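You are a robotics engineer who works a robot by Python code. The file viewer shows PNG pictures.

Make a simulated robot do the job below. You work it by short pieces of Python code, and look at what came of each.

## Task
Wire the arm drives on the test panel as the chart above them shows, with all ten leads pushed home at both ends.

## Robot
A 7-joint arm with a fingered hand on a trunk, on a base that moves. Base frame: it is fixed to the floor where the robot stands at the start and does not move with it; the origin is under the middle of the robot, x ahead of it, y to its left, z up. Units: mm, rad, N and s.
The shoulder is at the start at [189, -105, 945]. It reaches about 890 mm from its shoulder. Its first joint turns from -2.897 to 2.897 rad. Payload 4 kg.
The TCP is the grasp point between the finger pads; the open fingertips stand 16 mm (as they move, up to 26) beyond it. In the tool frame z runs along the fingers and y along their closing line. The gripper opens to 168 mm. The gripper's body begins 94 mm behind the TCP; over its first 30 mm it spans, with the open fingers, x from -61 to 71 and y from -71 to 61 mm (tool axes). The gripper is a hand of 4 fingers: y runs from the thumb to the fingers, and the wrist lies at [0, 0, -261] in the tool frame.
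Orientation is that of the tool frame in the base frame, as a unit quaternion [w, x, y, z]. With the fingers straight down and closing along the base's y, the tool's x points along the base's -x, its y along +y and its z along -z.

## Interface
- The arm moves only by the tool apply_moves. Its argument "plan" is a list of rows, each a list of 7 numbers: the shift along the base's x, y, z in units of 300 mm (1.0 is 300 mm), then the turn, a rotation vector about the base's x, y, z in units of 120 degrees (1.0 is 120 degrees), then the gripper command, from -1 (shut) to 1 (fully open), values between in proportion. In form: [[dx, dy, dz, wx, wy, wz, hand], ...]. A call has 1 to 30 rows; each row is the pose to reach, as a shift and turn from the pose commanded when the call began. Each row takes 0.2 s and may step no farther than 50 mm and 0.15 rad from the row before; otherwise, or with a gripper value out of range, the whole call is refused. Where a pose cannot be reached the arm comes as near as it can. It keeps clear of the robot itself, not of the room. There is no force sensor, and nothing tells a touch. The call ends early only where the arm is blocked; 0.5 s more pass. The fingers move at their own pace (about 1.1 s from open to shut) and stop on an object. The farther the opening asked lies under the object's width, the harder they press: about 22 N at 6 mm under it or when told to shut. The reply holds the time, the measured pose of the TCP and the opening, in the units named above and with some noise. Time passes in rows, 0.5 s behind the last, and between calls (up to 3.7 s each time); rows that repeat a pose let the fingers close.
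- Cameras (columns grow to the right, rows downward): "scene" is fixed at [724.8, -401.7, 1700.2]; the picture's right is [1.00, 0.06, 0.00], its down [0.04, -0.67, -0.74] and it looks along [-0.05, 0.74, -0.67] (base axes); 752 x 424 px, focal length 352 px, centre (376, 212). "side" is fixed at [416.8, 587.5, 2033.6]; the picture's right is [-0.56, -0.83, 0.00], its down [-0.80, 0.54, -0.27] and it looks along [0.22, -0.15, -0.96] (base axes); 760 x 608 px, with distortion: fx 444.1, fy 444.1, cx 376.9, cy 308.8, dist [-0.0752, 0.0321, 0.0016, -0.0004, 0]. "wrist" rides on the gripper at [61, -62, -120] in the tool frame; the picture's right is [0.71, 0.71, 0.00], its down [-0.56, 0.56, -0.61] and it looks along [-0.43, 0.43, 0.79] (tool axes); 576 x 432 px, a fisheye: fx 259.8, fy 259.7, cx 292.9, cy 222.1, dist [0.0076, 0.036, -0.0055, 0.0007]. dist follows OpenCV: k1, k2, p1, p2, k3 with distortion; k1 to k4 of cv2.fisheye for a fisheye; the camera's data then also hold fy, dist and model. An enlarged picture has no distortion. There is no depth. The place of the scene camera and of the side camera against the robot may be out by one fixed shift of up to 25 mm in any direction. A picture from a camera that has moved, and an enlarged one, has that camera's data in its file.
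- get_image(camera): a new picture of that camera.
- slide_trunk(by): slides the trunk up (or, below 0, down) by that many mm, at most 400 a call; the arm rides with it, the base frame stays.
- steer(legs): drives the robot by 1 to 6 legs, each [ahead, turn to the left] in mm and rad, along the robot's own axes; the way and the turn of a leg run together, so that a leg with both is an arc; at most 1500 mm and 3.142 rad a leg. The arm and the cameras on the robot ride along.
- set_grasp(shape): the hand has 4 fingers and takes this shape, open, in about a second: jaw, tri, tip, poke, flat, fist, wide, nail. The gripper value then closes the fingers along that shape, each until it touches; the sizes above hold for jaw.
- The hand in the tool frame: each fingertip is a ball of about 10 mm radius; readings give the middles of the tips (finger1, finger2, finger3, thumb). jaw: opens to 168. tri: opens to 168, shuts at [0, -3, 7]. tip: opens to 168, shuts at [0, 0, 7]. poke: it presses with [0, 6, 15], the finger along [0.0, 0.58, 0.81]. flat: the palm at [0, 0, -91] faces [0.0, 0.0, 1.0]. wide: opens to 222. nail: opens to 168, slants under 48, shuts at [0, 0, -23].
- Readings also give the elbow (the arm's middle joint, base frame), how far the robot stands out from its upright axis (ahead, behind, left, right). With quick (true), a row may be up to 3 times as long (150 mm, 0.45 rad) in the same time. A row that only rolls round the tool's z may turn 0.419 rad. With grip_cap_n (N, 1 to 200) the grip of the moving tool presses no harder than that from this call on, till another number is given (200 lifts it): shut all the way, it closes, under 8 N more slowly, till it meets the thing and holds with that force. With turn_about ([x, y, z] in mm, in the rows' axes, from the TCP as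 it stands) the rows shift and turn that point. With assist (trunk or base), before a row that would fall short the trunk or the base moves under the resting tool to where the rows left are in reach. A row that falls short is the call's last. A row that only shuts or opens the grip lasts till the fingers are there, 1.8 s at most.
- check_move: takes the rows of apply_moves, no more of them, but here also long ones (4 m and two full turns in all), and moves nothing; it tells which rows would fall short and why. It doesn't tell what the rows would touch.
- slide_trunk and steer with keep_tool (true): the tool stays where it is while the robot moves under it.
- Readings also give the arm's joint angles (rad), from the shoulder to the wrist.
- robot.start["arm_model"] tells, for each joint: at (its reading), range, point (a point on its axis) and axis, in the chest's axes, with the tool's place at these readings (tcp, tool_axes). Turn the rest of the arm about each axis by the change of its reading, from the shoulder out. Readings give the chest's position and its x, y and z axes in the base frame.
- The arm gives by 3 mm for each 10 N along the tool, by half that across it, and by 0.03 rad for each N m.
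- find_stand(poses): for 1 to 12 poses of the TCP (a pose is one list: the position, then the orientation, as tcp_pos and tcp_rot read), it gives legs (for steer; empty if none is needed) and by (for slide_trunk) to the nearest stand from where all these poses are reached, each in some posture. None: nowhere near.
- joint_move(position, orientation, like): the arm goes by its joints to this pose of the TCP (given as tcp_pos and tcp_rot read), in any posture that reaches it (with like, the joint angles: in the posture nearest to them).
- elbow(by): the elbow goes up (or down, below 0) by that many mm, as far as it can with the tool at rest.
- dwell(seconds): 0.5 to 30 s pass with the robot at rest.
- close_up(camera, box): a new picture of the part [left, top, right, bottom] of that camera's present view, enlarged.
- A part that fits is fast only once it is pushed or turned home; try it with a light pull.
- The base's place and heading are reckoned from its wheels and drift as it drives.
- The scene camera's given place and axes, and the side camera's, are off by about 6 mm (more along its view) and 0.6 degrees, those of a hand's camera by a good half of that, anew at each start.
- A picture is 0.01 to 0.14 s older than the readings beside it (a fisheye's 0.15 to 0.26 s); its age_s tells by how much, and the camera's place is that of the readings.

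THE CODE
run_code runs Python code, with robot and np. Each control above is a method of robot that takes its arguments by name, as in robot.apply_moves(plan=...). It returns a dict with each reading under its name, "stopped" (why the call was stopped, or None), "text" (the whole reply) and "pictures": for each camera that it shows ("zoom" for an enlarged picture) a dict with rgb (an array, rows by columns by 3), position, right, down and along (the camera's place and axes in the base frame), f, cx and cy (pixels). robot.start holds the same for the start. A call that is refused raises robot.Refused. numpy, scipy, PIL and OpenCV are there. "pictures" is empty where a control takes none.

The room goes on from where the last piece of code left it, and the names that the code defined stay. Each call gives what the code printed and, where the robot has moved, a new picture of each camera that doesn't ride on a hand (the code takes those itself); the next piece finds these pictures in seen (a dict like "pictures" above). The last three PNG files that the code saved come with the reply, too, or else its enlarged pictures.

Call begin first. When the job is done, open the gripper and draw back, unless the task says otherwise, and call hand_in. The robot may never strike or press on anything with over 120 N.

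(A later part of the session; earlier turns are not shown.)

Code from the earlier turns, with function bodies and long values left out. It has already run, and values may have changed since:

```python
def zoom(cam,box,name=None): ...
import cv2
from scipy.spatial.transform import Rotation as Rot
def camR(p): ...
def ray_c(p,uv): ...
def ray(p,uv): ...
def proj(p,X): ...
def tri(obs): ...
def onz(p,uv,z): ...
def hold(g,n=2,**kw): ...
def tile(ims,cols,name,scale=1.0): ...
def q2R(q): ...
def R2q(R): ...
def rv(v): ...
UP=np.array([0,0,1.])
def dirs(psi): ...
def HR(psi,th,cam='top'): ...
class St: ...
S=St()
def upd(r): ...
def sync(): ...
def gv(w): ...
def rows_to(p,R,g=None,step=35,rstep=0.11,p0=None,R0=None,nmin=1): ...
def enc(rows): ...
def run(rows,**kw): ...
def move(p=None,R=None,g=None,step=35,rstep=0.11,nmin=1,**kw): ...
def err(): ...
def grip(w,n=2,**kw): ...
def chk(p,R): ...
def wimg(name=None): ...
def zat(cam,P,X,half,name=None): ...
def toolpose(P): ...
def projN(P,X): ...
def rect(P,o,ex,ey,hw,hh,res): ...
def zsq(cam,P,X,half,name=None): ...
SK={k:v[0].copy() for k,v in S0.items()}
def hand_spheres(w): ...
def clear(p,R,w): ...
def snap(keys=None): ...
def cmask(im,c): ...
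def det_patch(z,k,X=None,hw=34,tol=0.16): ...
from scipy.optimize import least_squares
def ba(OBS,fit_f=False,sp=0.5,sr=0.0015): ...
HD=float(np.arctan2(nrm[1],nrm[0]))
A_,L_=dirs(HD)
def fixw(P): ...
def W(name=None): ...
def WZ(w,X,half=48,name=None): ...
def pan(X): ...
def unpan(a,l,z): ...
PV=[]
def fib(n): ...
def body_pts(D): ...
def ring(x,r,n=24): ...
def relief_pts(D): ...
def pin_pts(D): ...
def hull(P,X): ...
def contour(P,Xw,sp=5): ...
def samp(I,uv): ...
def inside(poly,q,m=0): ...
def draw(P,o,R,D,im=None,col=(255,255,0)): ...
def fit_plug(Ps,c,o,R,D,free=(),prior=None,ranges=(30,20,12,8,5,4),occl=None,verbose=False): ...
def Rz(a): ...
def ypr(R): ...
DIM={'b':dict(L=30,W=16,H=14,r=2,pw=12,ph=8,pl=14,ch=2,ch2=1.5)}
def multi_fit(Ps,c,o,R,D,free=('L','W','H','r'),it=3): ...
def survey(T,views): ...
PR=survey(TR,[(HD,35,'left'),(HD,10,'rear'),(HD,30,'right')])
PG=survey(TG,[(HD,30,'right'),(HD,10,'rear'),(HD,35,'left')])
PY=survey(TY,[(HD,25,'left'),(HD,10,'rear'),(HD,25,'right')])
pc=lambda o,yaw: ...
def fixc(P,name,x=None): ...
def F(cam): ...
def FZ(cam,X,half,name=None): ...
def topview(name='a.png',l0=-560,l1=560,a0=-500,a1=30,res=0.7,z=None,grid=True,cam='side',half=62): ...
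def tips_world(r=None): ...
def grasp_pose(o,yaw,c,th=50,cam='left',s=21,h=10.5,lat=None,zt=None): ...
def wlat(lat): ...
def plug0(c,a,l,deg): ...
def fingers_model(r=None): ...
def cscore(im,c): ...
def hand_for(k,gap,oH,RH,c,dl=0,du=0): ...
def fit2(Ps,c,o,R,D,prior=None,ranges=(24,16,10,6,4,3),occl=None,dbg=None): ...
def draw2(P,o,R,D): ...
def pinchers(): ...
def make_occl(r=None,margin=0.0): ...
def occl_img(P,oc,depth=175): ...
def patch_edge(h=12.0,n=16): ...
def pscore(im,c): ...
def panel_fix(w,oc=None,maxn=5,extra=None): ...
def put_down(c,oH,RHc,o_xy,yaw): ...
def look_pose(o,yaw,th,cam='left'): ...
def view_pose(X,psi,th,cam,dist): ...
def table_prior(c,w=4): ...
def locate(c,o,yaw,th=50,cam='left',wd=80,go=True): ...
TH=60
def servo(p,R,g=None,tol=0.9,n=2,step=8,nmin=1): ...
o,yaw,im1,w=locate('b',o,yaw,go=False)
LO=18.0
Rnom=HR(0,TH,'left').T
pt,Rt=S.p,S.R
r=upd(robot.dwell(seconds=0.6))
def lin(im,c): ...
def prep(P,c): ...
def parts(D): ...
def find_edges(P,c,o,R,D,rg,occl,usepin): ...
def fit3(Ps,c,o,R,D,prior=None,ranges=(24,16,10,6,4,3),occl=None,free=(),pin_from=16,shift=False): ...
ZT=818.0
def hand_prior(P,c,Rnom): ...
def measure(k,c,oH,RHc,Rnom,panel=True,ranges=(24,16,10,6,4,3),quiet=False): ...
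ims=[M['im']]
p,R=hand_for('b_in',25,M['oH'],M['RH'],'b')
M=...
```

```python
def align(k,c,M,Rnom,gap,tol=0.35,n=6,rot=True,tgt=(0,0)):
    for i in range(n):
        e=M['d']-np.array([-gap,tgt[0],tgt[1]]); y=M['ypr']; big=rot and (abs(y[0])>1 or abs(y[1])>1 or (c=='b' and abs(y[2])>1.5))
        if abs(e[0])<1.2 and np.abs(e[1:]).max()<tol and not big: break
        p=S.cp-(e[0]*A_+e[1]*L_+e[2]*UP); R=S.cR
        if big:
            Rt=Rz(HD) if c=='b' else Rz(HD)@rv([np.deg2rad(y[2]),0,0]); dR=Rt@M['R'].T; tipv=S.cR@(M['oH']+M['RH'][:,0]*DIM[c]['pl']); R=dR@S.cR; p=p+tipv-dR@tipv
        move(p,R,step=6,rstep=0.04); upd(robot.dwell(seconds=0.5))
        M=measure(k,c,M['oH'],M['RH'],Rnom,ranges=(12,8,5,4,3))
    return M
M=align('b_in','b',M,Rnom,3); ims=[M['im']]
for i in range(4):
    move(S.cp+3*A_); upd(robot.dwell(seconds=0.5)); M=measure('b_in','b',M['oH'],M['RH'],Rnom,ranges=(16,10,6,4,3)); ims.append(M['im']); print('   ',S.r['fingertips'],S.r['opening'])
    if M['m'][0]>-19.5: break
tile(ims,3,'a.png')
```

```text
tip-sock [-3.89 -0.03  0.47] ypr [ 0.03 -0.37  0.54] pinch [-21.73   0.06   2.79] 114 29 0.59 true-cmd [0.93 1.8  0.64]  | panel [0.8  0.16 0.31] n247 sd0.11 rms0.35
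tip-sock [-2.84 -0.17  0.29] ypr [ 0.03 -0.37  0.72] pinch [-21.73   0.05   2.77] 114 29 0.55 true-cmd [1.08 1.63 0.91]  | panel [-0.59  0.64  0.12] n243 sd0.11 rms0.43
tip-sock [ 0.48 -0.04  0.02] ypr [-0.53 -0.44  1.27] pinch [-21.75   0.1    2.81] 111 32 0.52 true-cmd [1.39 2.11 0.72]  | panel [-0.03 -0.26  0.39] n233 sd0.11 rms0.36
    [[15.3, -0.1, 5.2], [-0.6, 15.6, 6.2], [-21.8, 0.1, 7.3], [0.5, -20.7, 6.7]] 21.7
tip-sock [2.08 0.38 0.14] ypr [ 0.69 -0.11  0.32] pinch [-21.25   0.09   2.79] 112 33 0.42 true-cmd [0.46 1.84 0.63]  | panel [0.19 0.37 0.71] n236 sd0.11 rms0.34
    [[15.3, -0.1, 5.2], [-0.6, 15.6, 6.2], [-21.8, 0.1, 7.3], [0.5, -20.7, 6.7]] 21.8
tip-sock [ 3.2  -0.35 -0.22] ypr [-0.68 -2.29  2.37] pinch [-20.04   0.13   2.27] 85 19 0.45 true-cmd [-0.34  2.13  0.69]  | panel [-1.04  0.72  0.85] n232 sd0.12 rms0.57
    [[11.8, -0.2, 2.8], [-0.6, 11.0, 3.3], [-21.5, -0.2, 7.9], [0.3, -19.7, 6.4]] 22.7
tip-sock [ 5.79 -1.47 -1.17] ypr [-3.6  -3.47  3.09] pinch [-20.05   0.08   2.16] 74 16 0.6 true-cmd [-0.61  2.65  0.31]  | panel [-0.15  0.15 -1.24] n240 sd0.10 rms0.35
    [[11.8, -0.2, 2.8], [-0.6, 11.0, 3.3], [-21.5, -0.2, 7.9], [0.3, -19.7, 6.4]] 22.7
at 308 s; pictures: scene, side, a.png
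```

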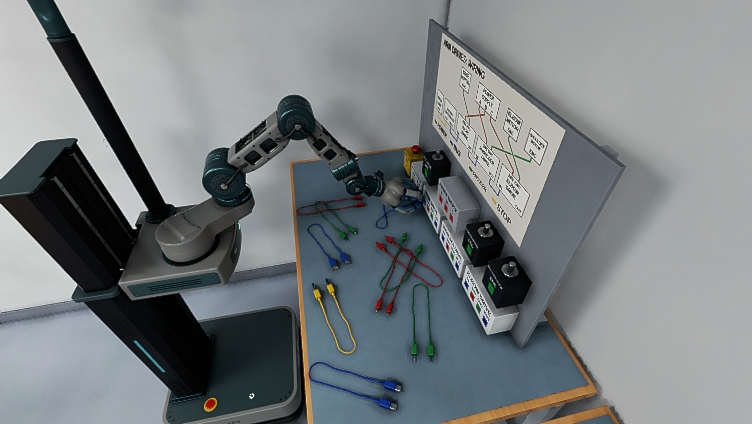

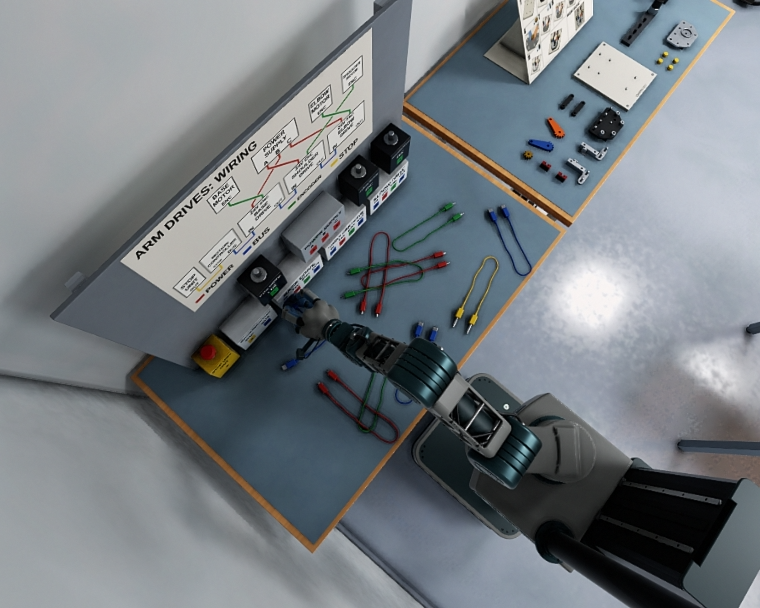

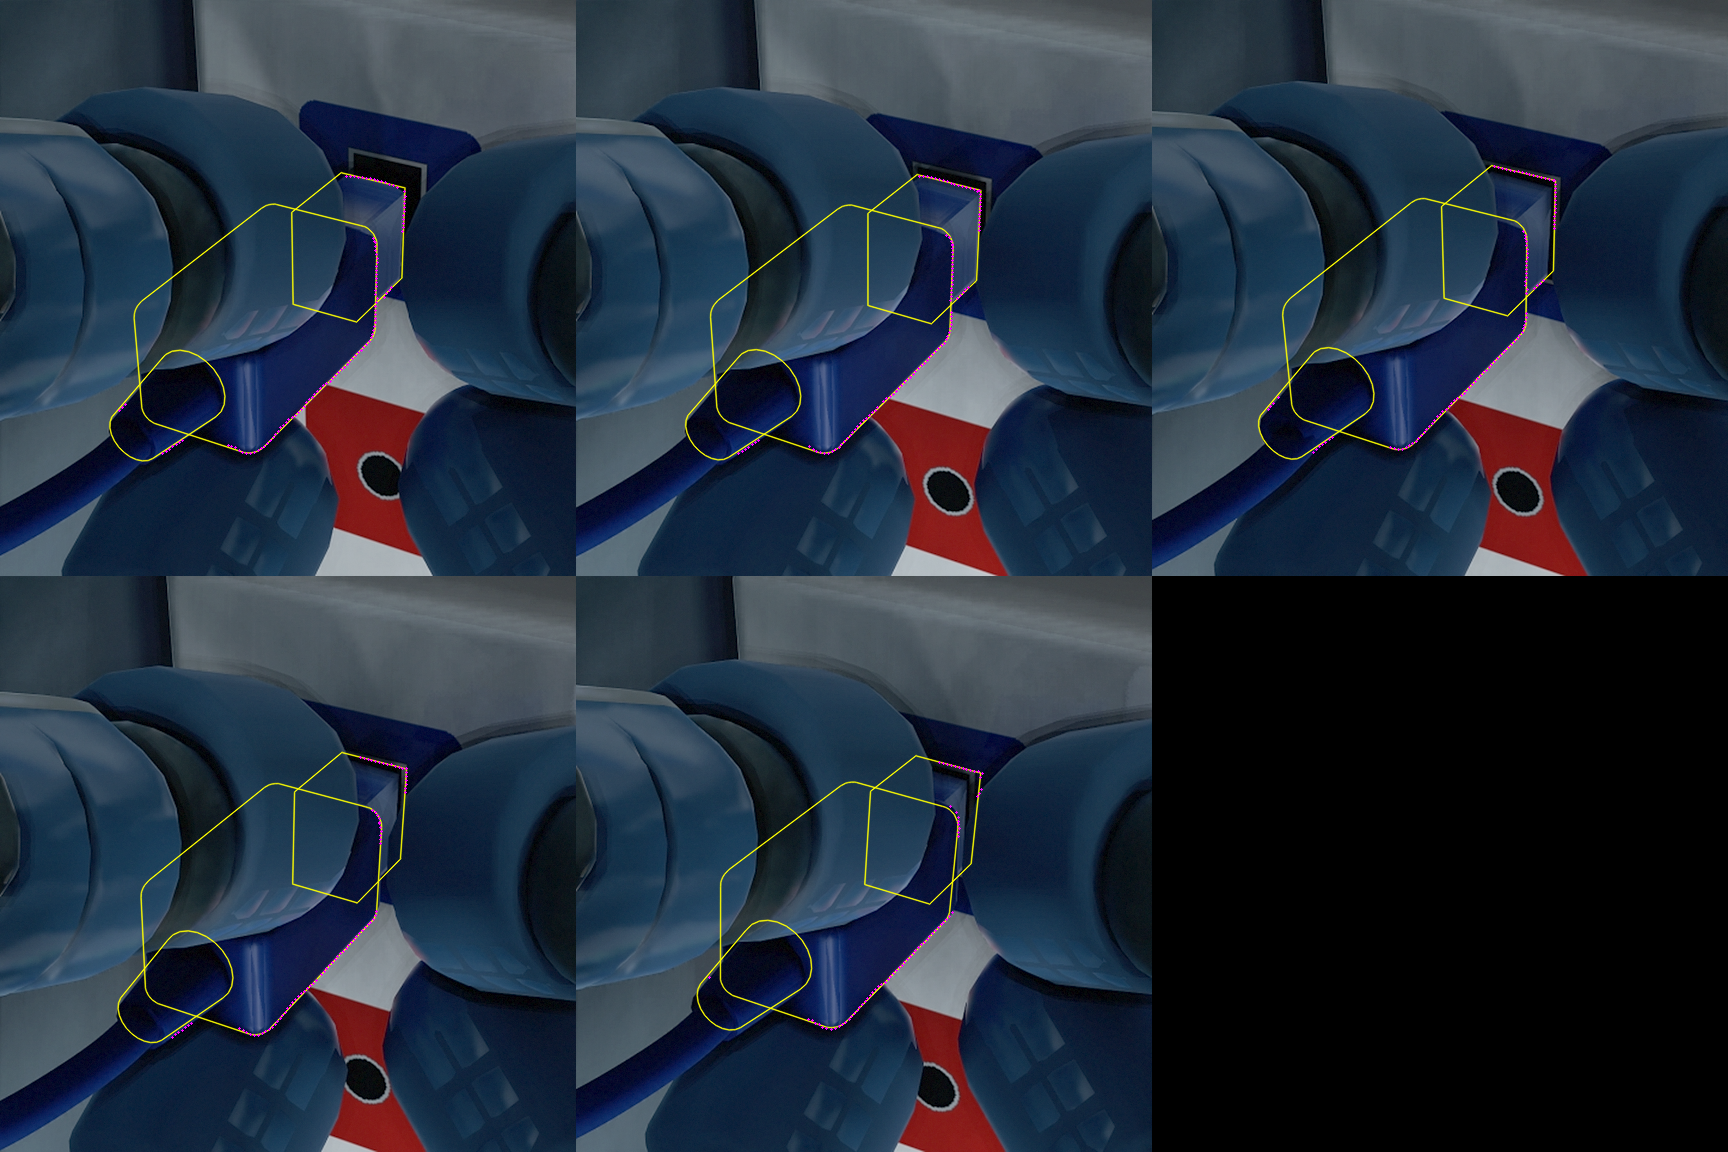

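```python
def measure(k,c,oH,RHc,Rnom,panel=True,ranges=(24,16,10,6,4,3),quiet=False,pin=True):
    w=W(); pt,Rt=w['tool']; o=pt+Rt@oH; z=WZ(w,o-(8 if c!='y' else 0)*(Rt@RHc)[:,0],48)
    pr,mid=hand_prior(z,c,Rnom); pt,Rt=z['tool']; sk=SK[k]; txt=''; x=np.zeros(6)
    if panel:
        x,info,sd,rms,tr=panel_fix(w,make_occl(margin=2.5)); sk=tr(sk,x); txt=f' | pan n{sum(info.values())} sd{sd.max():.2f} rms{rms:.2f}'
    pr2=pr
    if not pin:
        def pr2(oo,RR):
            d=oo-sk; e=Rot.from_matrix(Rz(HD).T@RR).as_rotvec(); return np.r_[pr(oo,RR),d@L_/1.0,d[2]/1.0,e[1]/0.05,e[2]/0.05]
    o1,R1,q=fit3([z],c,pt+Rt@oH,Rt@RHc,DIM[c],prior=pr2,occl=make_occl(margin=0.6),ranges=ranges,pin_from=16 if pin else 0)
    out=dict(oH=Rt.T@(o1-pt),RH=Rt.T@R1,q=q,m=R1.T@(mid-o1),z=z,w=w,o=o1,R=R1,im=draw2(z,o1,R1,DIM[c]),x=x[:3])
    tip=o1+R1[:,0]*DIM[c]['pl']
    d=tip-sk; out['d']=np.array([d@A_,d@L_,d[2]]); out['ypr']=ypr(Rz(-HD)@R1); out['sk']=sk; out['gap']=(sk-o1)@A_
    out['true']=pan(pt-out['x'])-pan(S.cp)
    T=tips_world()-x[:3]; out['fclear']=((SK[k]-T)@A_).min()-10
    if not quiet: print(f"tip {out['d']} gap {out['gap']:.1f} ypr {out['ypr'].round(1)} pinch {out['m'].round(1)} n{q['n']}/{q['npin']} r{q['rms']} t-c {out['true'].round(1)} fcl {out['fclear']:.1f} op {S.r['opening']}"+txt)
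    return out
ims=[]
M=measure('b_in','b',M['oH'],M['RH'],Rnom,pin=False); ims.append(M['im'])
for i in range(5):
    move(S.cp+2.5*A_,grip_cap_n=14); upd(robot.dwell(seconds=0.5)); M=measure('b_in','b',M['oH'],M['RH'],Rnom,ranges=(16,10,6,4,3),pin=False); ims.append(M['im']); print('   ',S.r['fingertips'])
    if M['true'][0]<-5: break
tile(ims,3,'a.png'); tile([FZ('side',M['o'],32)['rgb'],FZ('scene',M['o'],32)['rgb']],2,'b.png')
```

```text
tip [ 5.93  0.1  -0.22] gap 7.6 ypr [-0.6 -1.5  1. ] pinch [-20.    0.2   2.4] n67/0 r0.48 t-c [-0.6  2.7  0.3] fcl 10.8 op 22.7 | pan n240 sd0.10 rms0.34
tip [6.9  0.42 0.05] gap 6.6 ypr [ 0.6 -1.1  1.1] pinch [-20.7   0.1   3.1] n40/0 r0.54 t-c [-2.   2.2 -0.6] fcl 10.9 op 22.8 | pan n241 sd0.10 rms0.41
    [[9.8, -0.2, 2.3], [0.4, 10.2, 2.4], [-20.1, -0.6, 6.1], [0.7, -18.3, 5.1]]
tip [7.81 0.43 0.05] gap 5.7 ypr [ 0.5 -1.3  0.9] pinch [-20.4   0.1   3. ] n40/0 r0.61 t-c [-3.2  2.3 -0.6] fcl 9.3 op 23.3 | pan n236 sd0.10 rms0.37
    [[9.8, -0.2, 2.3], [0.4, 10.2, 2.4], [-20.1, -0.6, 6.1], [0.7, -18.3, 5.1]]
tip [ 8.38  0.25 -0.07] gap 5.1 ypr [ 0.4 -1.6  0.6] pinch [-19.9   0.1   2.9] n41/0 r0.52 t-c [-4.5  2.3 -0.5] fcl 8.3 op 23.4 | pan n234 sd0.10 rms0.42
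    [[9.8, -0.2, 2.3], [0.4, 10.2, 2.4], [-20.1, -0.6, 6.1], [0.7, -18.3, 5.1]]
tip [12.41  0.44 -0.05] gap 1.1 ypr [ 0.4 -1.6  0.8] pinch [-20.1   0.1   3. ] n38/0 r0.57 t-c [-3.3  2.4 -0.5] fcl 5.5 op 23.4 | pan n234 sd0.10 rms0.41
    [[9.8, -0.2, 2.3], [0.4, 10.2, 2.4], [-20.1, -0.6, 6.1], [0.7, -18.3, 5.1]]
tip [12.7   0.52 -0.  ] gap 0.8 ypr [ 0.2 -1.   1. ] pinch [-19.9   0.2   2.9] n36/0 r0.49 t-c [-5.3  2.6 -0.8] fcl 4.5 op 23.4 | pan n235 sd0.10 rms0.47
    [[9.8, -0.2, 2.3], [0.4, 10.2, 2.4], [-20.1, -0.6, 6.1], [0.7, -18.3, 5.1]]
at 313 s; pictures: scene, side, a.png, b.png
```

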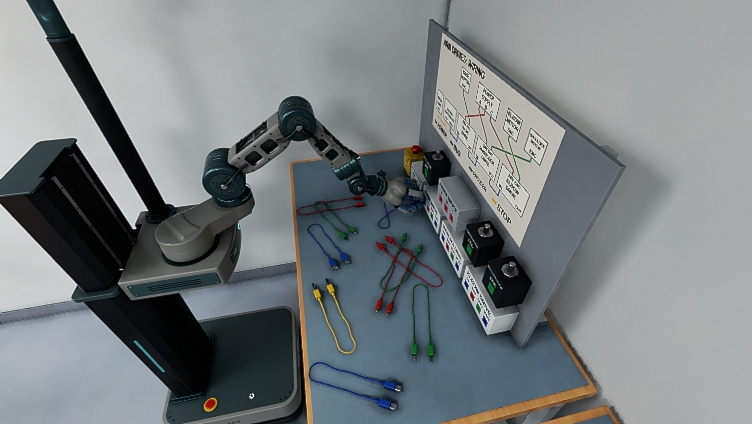

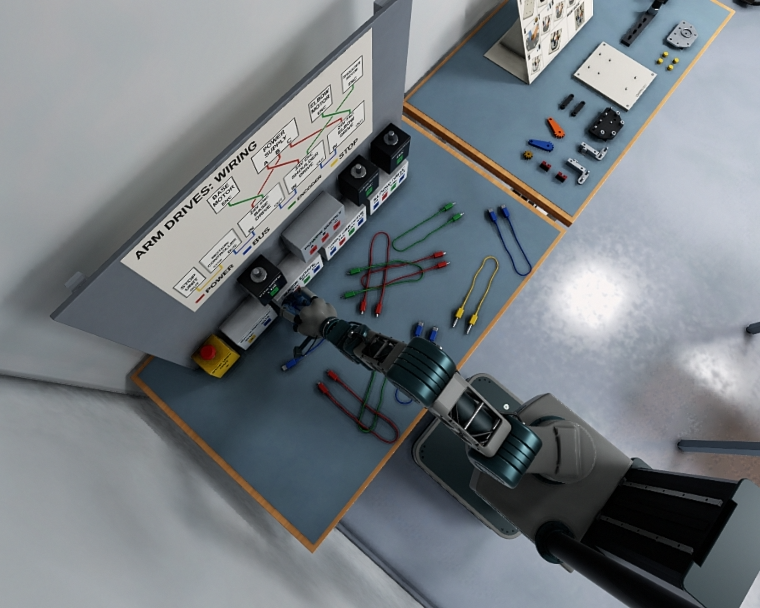

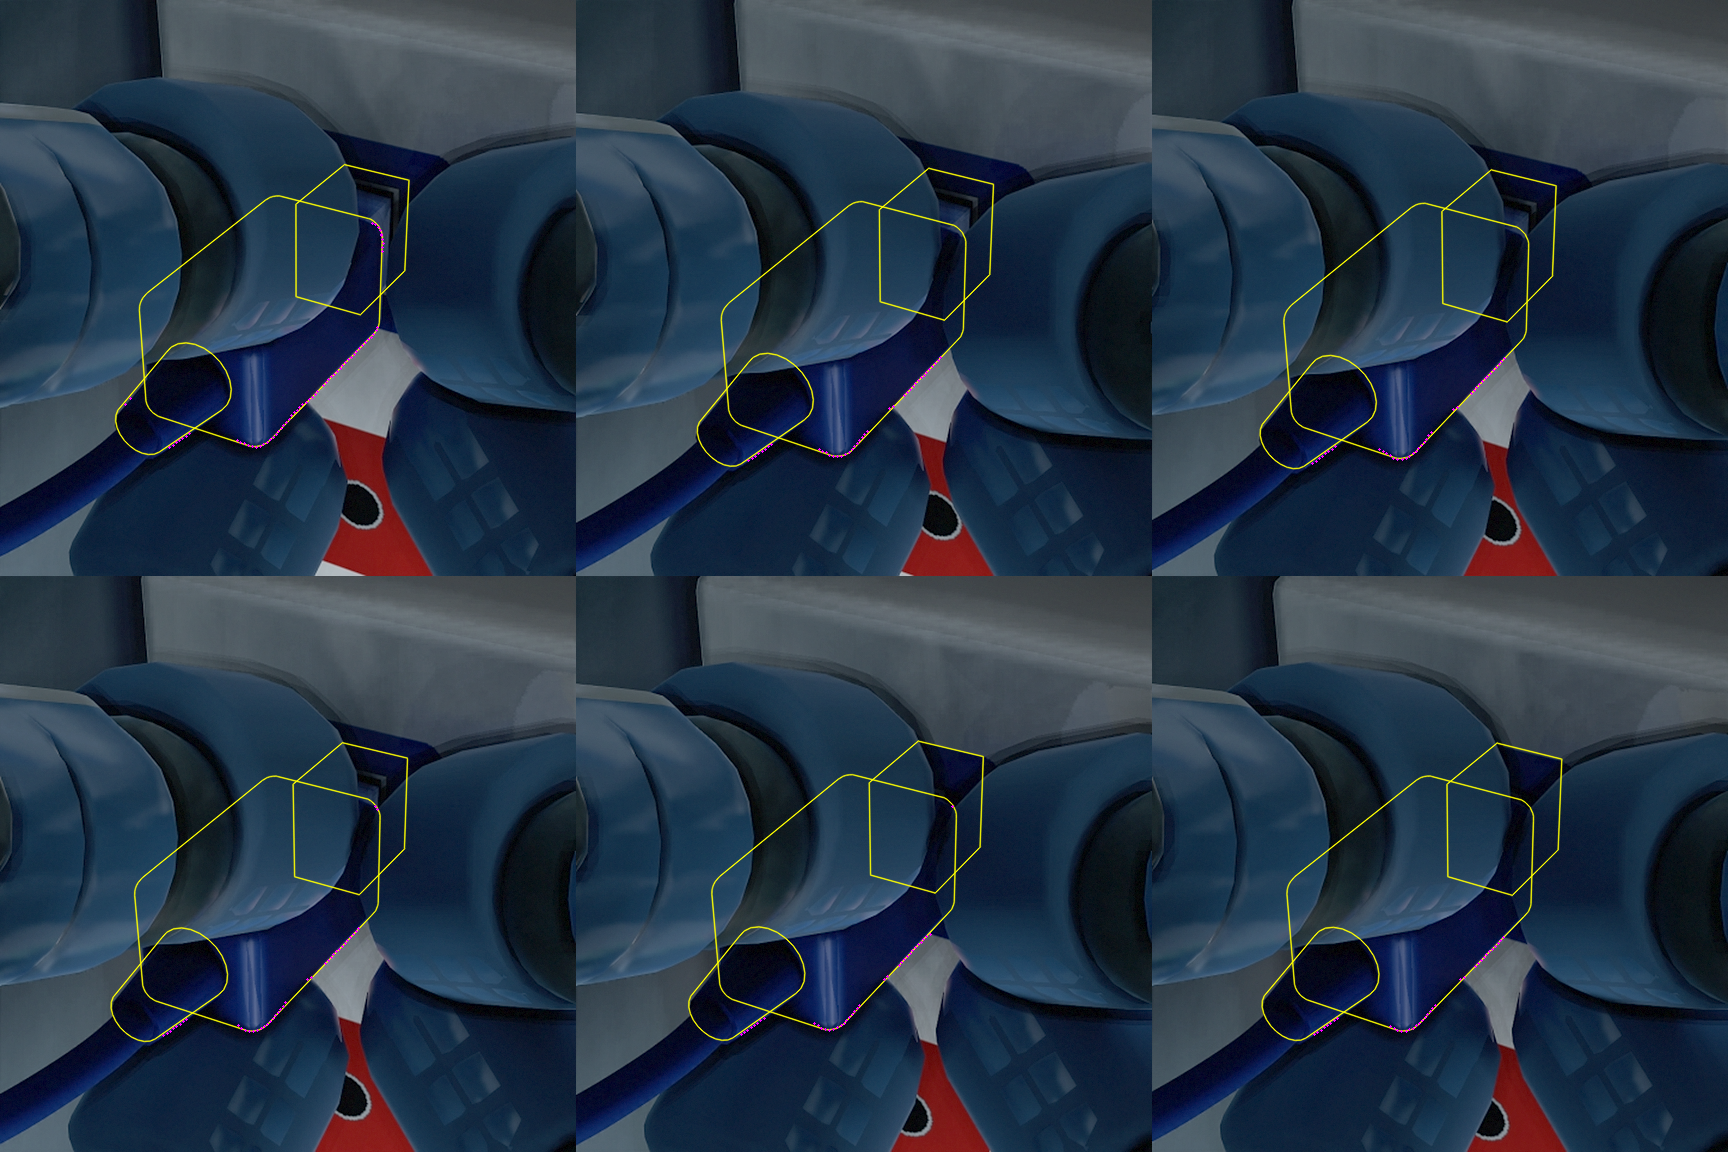

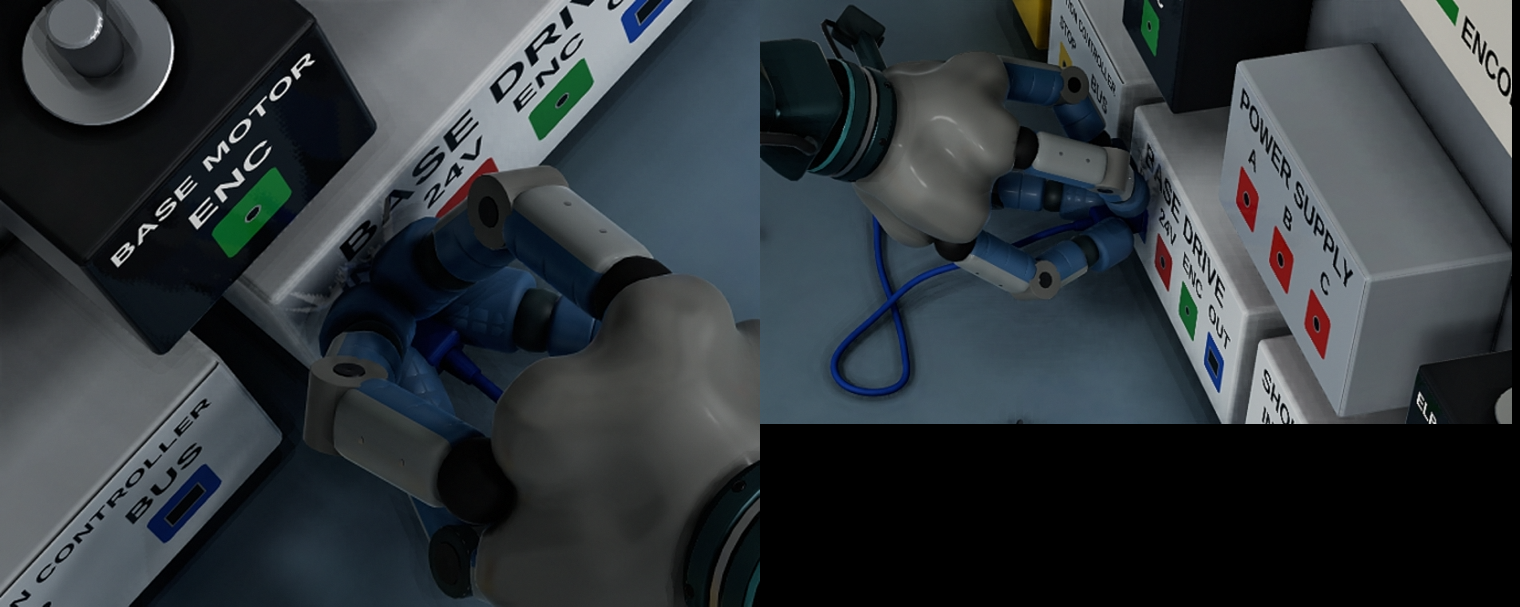

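```python
def step_a(k,c,M,da,Rnom,**kw):
    move(S.cp+da*A_,**kw); upd(robot.dwell(seconds=0.5)); return measure(k,c,M['oH'],M['RH'],Rnom,ranges=(16,10,6,4,3),pin=False)
M=step_a('b_in','b',M,2.0,Rnom)
M=step_a('b_in','b',M,-8.0,Rnom)
M=step_a('b_in','b',M,-2.5,Rnom)
M=step_a('b_in','b',M,2.0,Rnom)
lo=17.5+2.5
r=grip(wlat(lo),5); print(r['opening'],r['fingertips'])
move(S.cp-8*A_+10*UP,step=5); move(S.cp-30*A_+25*UP,step=12,g=gv(50)); upd(robot.dwell(seconds=0.5))
def inspect(k,c,w=None,roll=0):
    w=W() if w is None else w; z=WZ(w,SK[k]-12*A_); x,info,sd,rms,tr=panel_fix(w,make_occl(margin=2.5)); sk=tr(SK[k],x)
    def pr(oo,RR):
        d=oo-sk; e=Rot.from_matrix(Rz(HD).T@RR).as_rotvec(); return np.r_[d@L_/0.4,d[2]/0.4,e[0]/0.1,e[1]/0.04,e[2]/0.04]
    o1,R1,q=fit3([z],c,sk-0.5*A_,Rz(HD)@rv([roll,0,0]),DIM[c],prior=pr,occl=make_occl(margin=1.5),pin_from=0,ranges=(30,20,12,8,5,3))
    print(k,'gap %.2f'%((sk-o1)@A_),'lat %.2f up %.2f'%((o1-sk)@L_,(o1-sk)[2]),ypr(Rz(-HD)@R1).round(1),q['n'],q['rms'],'pan',sum(info.values()),sd.max().round(2))
    return draw2(z,o1,R1,DIM[c]),w
im,w=inspect('b_in','b')
tile([im,w['rgb'],FZ('side',SK['b_in'],32)['rgb'],FZ('scene',SK['b_in'],32)['rgb']],2,'a.png')
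```

```text
tip [12.82  0.56  0.12] gap 0.7 ypr [-0.3 -0.8  0.9] pinch [-19.6   0.2   2.9] n36/0 r0.56 t-c [-6.9  3.  -0.8] fcl 4.0 op 23.4 | pan n236 sd0.10 rms0.50
tip [12.98  0.49  0.1 ] gap 0.5 ypr [-0.3 -0.9  1. ] pinch [-20.8   0.2   3.3] n34/0 r0.61 t-c [ 0.   2.8 -0.4] fcl 6.1 op 23.4 | pan n233 sd0.10 rms0.51
tip [13.25  0.38  0.12] gap 0.2 ypr [-0.1 -1.   1.2] pinch [-21.4   0.1   3.4] n34/0 r0.62 t-c [ 2.1  2.6 -0.2] fcl 6.6 op 22.8 | pan n232 sd0.10 rms0.46
tip [13.12  0.46  0.08] gap 0.4 ypr [ 0.  -1.2  1.1] pinch [-21.    0.1   3.4] n36/0 r0.63 t-c [ 0.4  2.6 -0.1] fcl 6.0 op 22.9 | pan n232 sd0.10 rms0.31
37.3 [[28.0, 0.0, 7.5], [-0.9, 25.8, 6.4], [-28.2, -0.1, 5.9], [0.1, -27.7, 6.7]]
b_in gap 0.80 lat 0.04 up -0.03 [-0.1  0.1  0.3] 10 0.24 pan 216 0.19
at 323 s; pictures: scene, side, a.png
```

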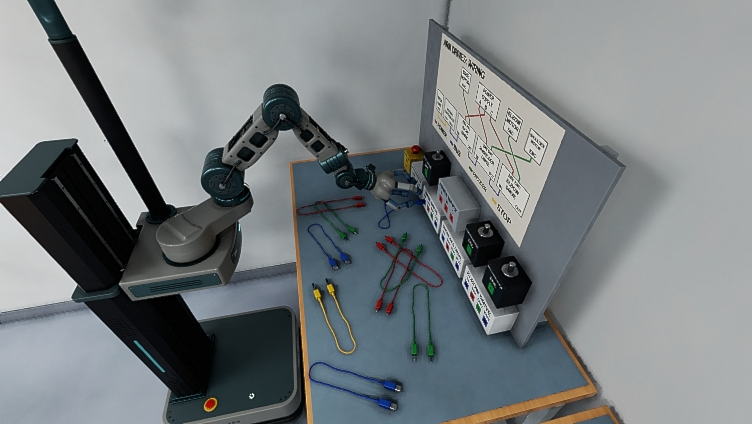

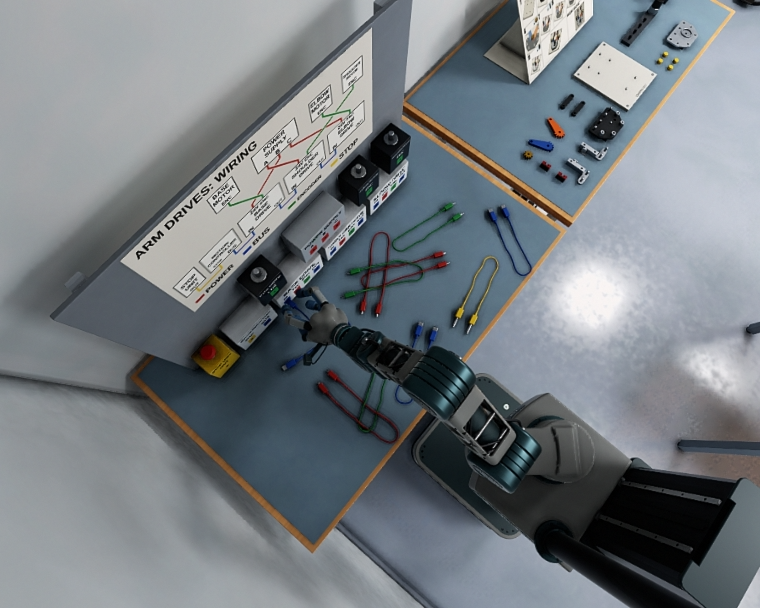

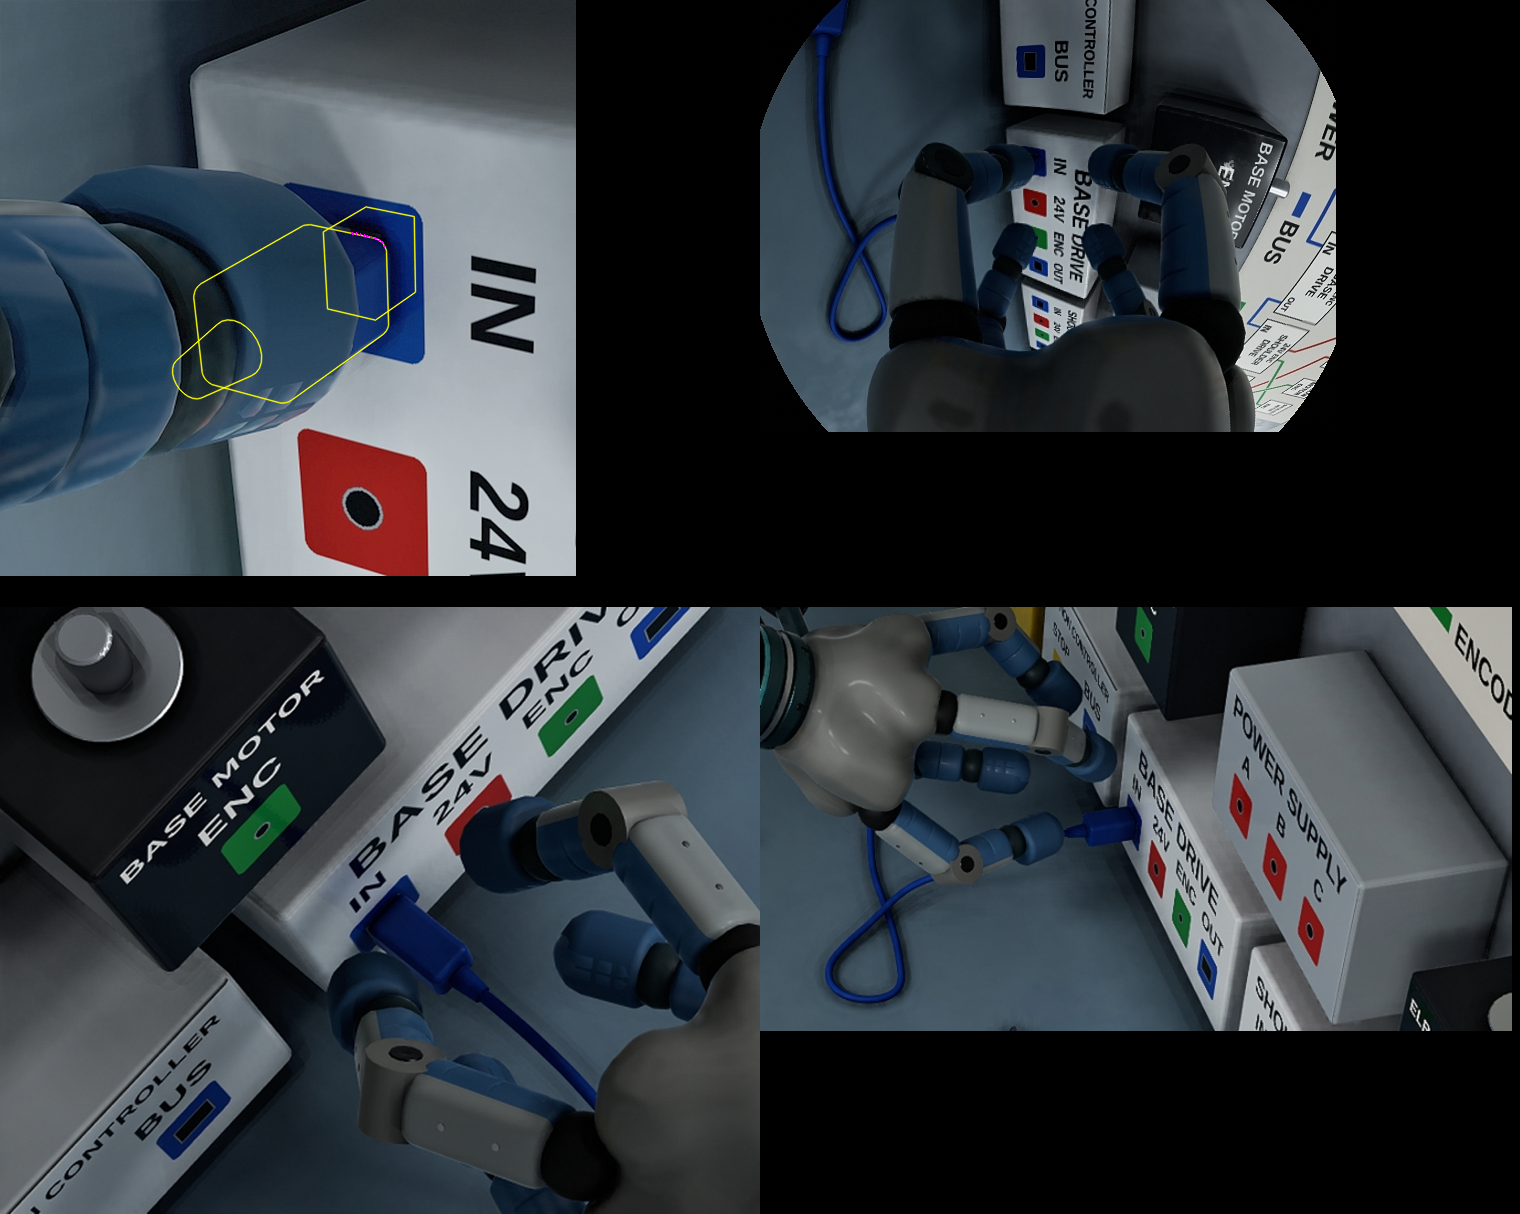

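```python
S.th=60; S.cam='left'; DONE=['b_in']
def park(view=True,**kw):
    P=pan(S.cp); 
    if P[0]>-200 or P[2]<960: move(unpan(min(P[0],-200),P[1],max(P[2],960)),g=gv(40))
    move(unpan(-400,-440,1030),HR(HD-0.5,25,'left'),g=gv(40))
    if view: topview('a.png',**kw)
def rnom(): return HR(0,S.th,S.cam).T
def pick(c,o,yaw,th=60,cam='left',s=24.5,press=2.0,clr=2.5,look_th=50,via=True,lift=30):
    S.th=th; S.cam=cam; ims=[]
    p,R=look_pose(o,yaw,look_th,cam)
    if via: move(p+UP*50,R,g=gv(80),grip_cap_n=200)
    o,yaw,im,w=locate(c,o,yaw,look_th,cam); ims.append(im)
    LO=DIM[c]['W']/2+10+clr
    p,R=grasp_pose(o,yaw,c,th=th,lat=LO,h=15,s=s+1.5)
    move(p+UP*30,R,g=gv(wlat(LO)),step=20); grip(wlat(LO),6)
    b=S.cp-S.p; move(p+0.7*b,R,step=8)
    for it in range(3):
        o,yaw,im,w=locate(c,o,yaw,go=False); pt=w['tool'][0]
        p,R=grasp_pose(o,yaw,c,th=th,lat=LO,h=15,s=s+1.5); d=p-pt; dl=Rz(yaw).T@d; print('  corr',dl.round(1))
        if np.abs(dl[:2]).max()<0.8 or it==2: break
        move(S.cp+np.r_[d[:2],0],R,step=5)
    ims.append(im)
    move(S.cp+np.r_[0.5*d[:2],0]+UP*(0.7*d[2]-5-press),R,step=3); T=tips_world()[pinchers()]; print('  down',(T[:,2]-ZT).round(1),err()[0].round(1))
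    S.wg=19 if DIM[c]['W']>14 else 16
    r=grip(S.wg,6,grip_cap_n=7); print('  closed',r['opening'],r['fingertips'])
    oH=S.R.T@(o+UP*0.5-S.p); move(S.cp+UP*lift,step=8); upd(robot.dwell(seconds=0.8))
    f=np.array(S.r['fingertips'])[pinchers()].mean(0); RH=rnom(); oH=f+RH@np.array([s-2,0,-3.2])
    M=measure('b_in',c,oH,RH,RH,panel=False,quiet=True,ranges=(36,24,16,10,6,4,3)); ims.append(M['im'])
    print('  held: pinch',M['m'].round(1),'ypr in hand',ypr(RH.T@M['RH']).round(1),M['q']['n'],M['q']['npin'],M['q']['rms'],S.r['opening'],S.r['fingertips'])
    return M,ims
def front(k,c,M,gap=30,via=(),step=20):
    p,R=hand_for(k,gap,M['oH'],M['RH'],c)
    for v in via: move(*v,step=step,rstep=0.08)
    move(p-A_*15+UP*20,R,step=step,rstep=0.08); move(p,R,step=12); upd(robot.dwell(seconds=0.6))
    return measure(k,c,M['oH'],M['RH'],rnom())
def insert(k,c,M,cap=14,maxdef=7.5):
    Rn=rnom(); M=align(k,c,M,Rn,8,tol=1.0,n=3); M=align(k,c,M,Rn,3); ims=[M['im']]; t0=M['true'][0]; s0=M['m'][0]; pl=DIM[c]['pl']; ok=False
    if np.abs(M['d'][1:]).max()>0.8: print('not aligned'); return M,ims,False
    for i in range(24):
        df=t0-M['true'][0]; da=3.0 if df<4 else 2.0
        if M['gap']>10 and M['d'][0]>4 and df<3: da=5
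        M=step_a(k,c,M,da,Rn,grip_cap_n=cap if M['d'][0]>0.5 else 7); df=t0-M['true'][0]
        if i==1: ims.append(M['im'])
        if M['gap']<1.6 and df>6: ok=True; break
        if M['d'][0]<2.0 and df>3.5: print('stalled at the mouth'); break
        if df>maxdef+1.5 or M['m'][0]-s0>5.5 or M['fclear']<-0.5: print('stalled'); break
    ims.append(M['im']); S.t0=t0
    if ok:
        g0=M['gap']; M=step_a(k,c,M,-(df+1.0),Rn); print('  pull',round(M['true'][0]-t0,1),'gap',round(g0,1),'->',round(M['gap'],1))
        ok=M['gap']<1.6; move(S.cp+A_*(M['true'][0]-t0+0.5))
    return M,ims,ok
def release(k,c):
    grip(wlat(DIM[c]['W']/2+12.5),5)
    move(S.cp-6*A_+12*UP,step=5); move(S.cp-25*A_+30*UP,step=12); DONE.append(k)
park()
```

```text
at 329 s; pictures: scene, side, a.png
```

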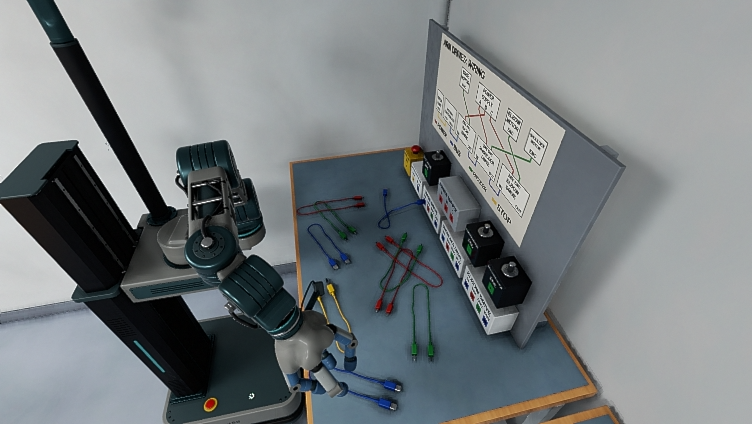

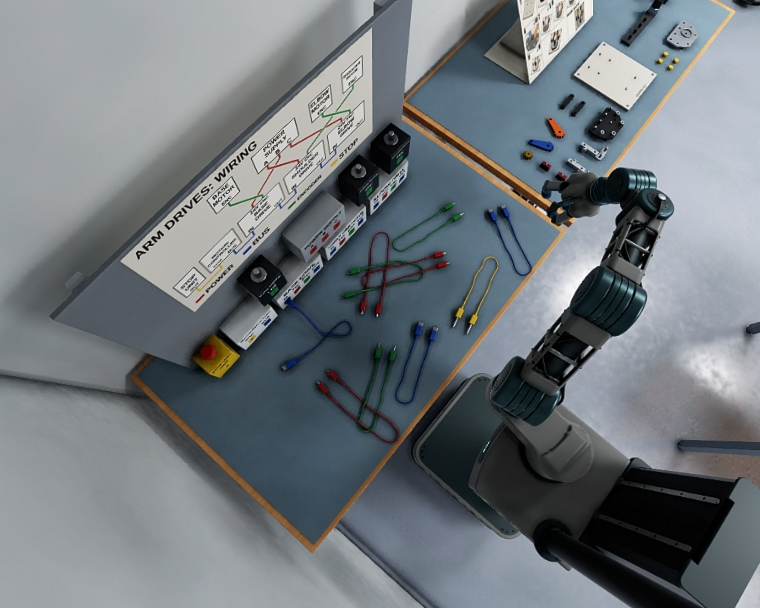

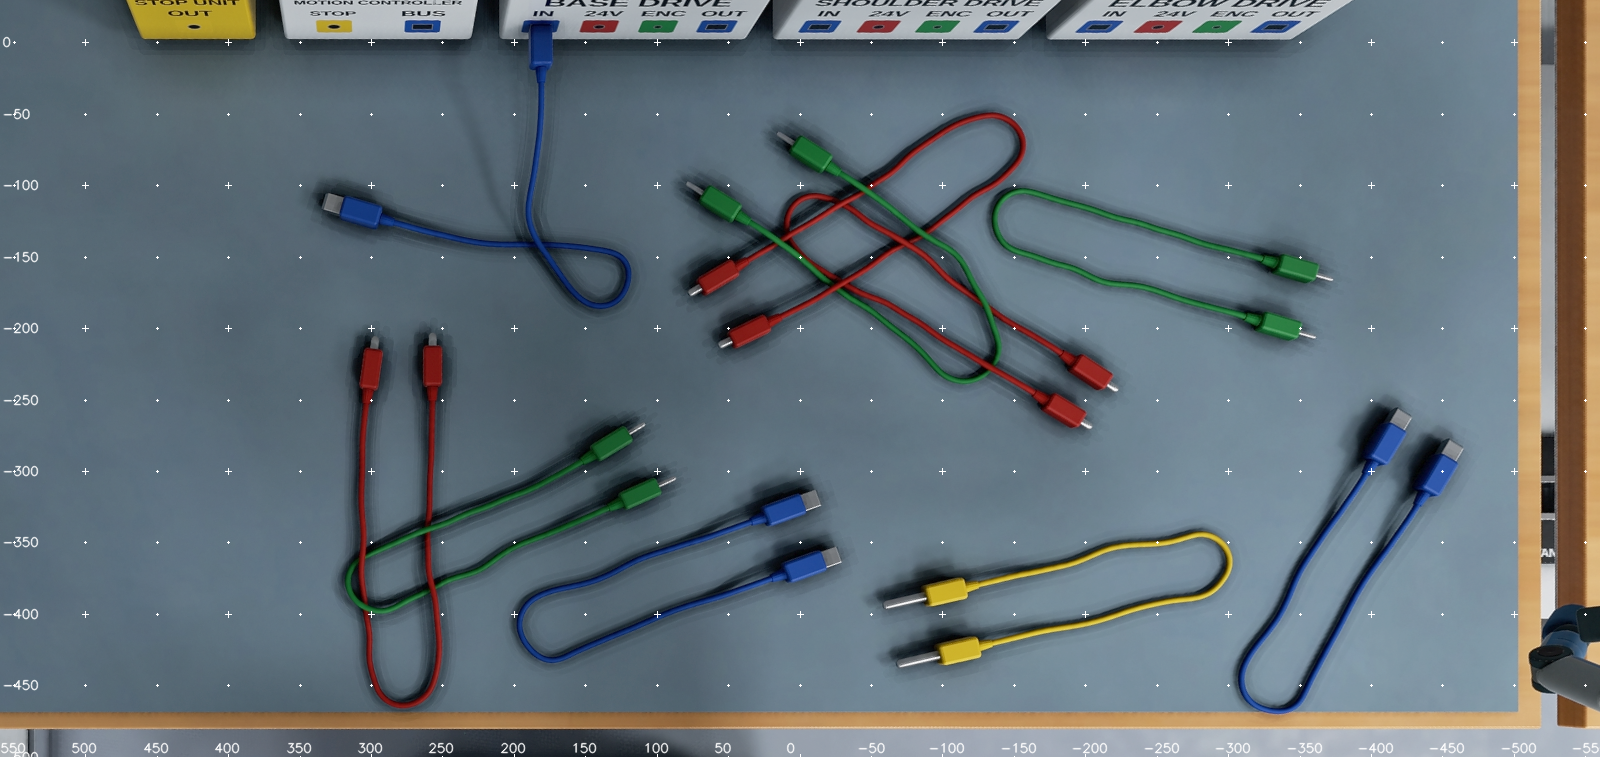

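```python
def reach(rows):
    e=enc(rows); t=robot.check_move(plan=e)['text'].split('\n')[0]; return t
def plan_rows(poses):
    rows=[];p0,R0=S.cp,S.cR
    for p,R in poses:
        rows+=rows_to(p,R,step=200,rstep=0.6,p0=p0,R0=R0); p0,R0=p,R
    return rows
def test_pick(c,o,yaw,th=60,cam='left',pre=()):
    lp,lR=look_pose(o,yaw,50,cam); p,R=grasp_pose(o,yaw,c,th=th,cam=cam)
    t=reach(plan_rows(list(pre)+[(lp+UP*50,lR),(lp,lR),(p,R)])); print(t[:200],np.round(clear(p,R,36),1),np.round(clear(lp,lR,80),1)); return 'every row' in t
o,yaw=plug0('b',-119,307,76)
mid_=(unpan(-280,0,1000),HR(HD+0.4,40,'left'))
if test_pick('b',o,yaw,pre=[mid_]):
    move(*mid_)
    M,ims=pick('b',o,yaw)
    M=front('mc_bus','b',M,via=[(S.cp+UP*40,S.cR)]); ims.append(M['im'])
    tile(ims,4,'a.png',0.8)
```

```text
every row is in reach [-1.7 72.6] [32.1 89.6]
located [-114.59  322.66  825.23] moved [ 0.41  2.28 -0.27] [73.59 -0.08 -0.07] 141 0.7
located [-113.22  322.38  825.55] moved [1.39 0.12 0.33] [74.74  0.1   0.03] 89 0.54
  corr [-2.1 -0.9  0.7]
located [-117.2   319.61  825.42] moved [-3.05 -3.77 -0.13] [76.04 -0.05 -0.03] 94 0.46
  corr [-1.2  1.3  1.9]
located [-114.47  322.82  825.53] moved [1.73 3.84 0.11] [76.53  0.11  0.01] 94 0.45
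  corr [ 1.5 -1.6  0.8]
  down [14.  13.6] [-0.1  0.1  4.7]
  closed 24.7 [[17.3, 0.0, 4.1], [0.0, 15.9, 4.5], [-21.6, 0.0, 6.5], [0.1, -21.7, 6.0]]
  held: pinch [-24.4   0.    2.2] ypr in hand [-0.8 -1.7 -0.5] 114 31 0.4 25.1 [[17.5, 0.3, 5.1], [-0.2, 16.7, 5.2], [-21.6, 0.4, 6.1], [0.1, -21.7, 6.0]]
tip [-27.37   1.89  -0.57] gap 40.9 ypr [ 0.5  0.1 -0.7] pinch [-24.5  -0.    2.7] n115/43 r0.41 t-c [ 2.2  1.4 -0.4] fcl 44.1 op 24.3 | pan n143 sd0.26 rms0.28
at 355 s; pictures: scene, side, a.png
```

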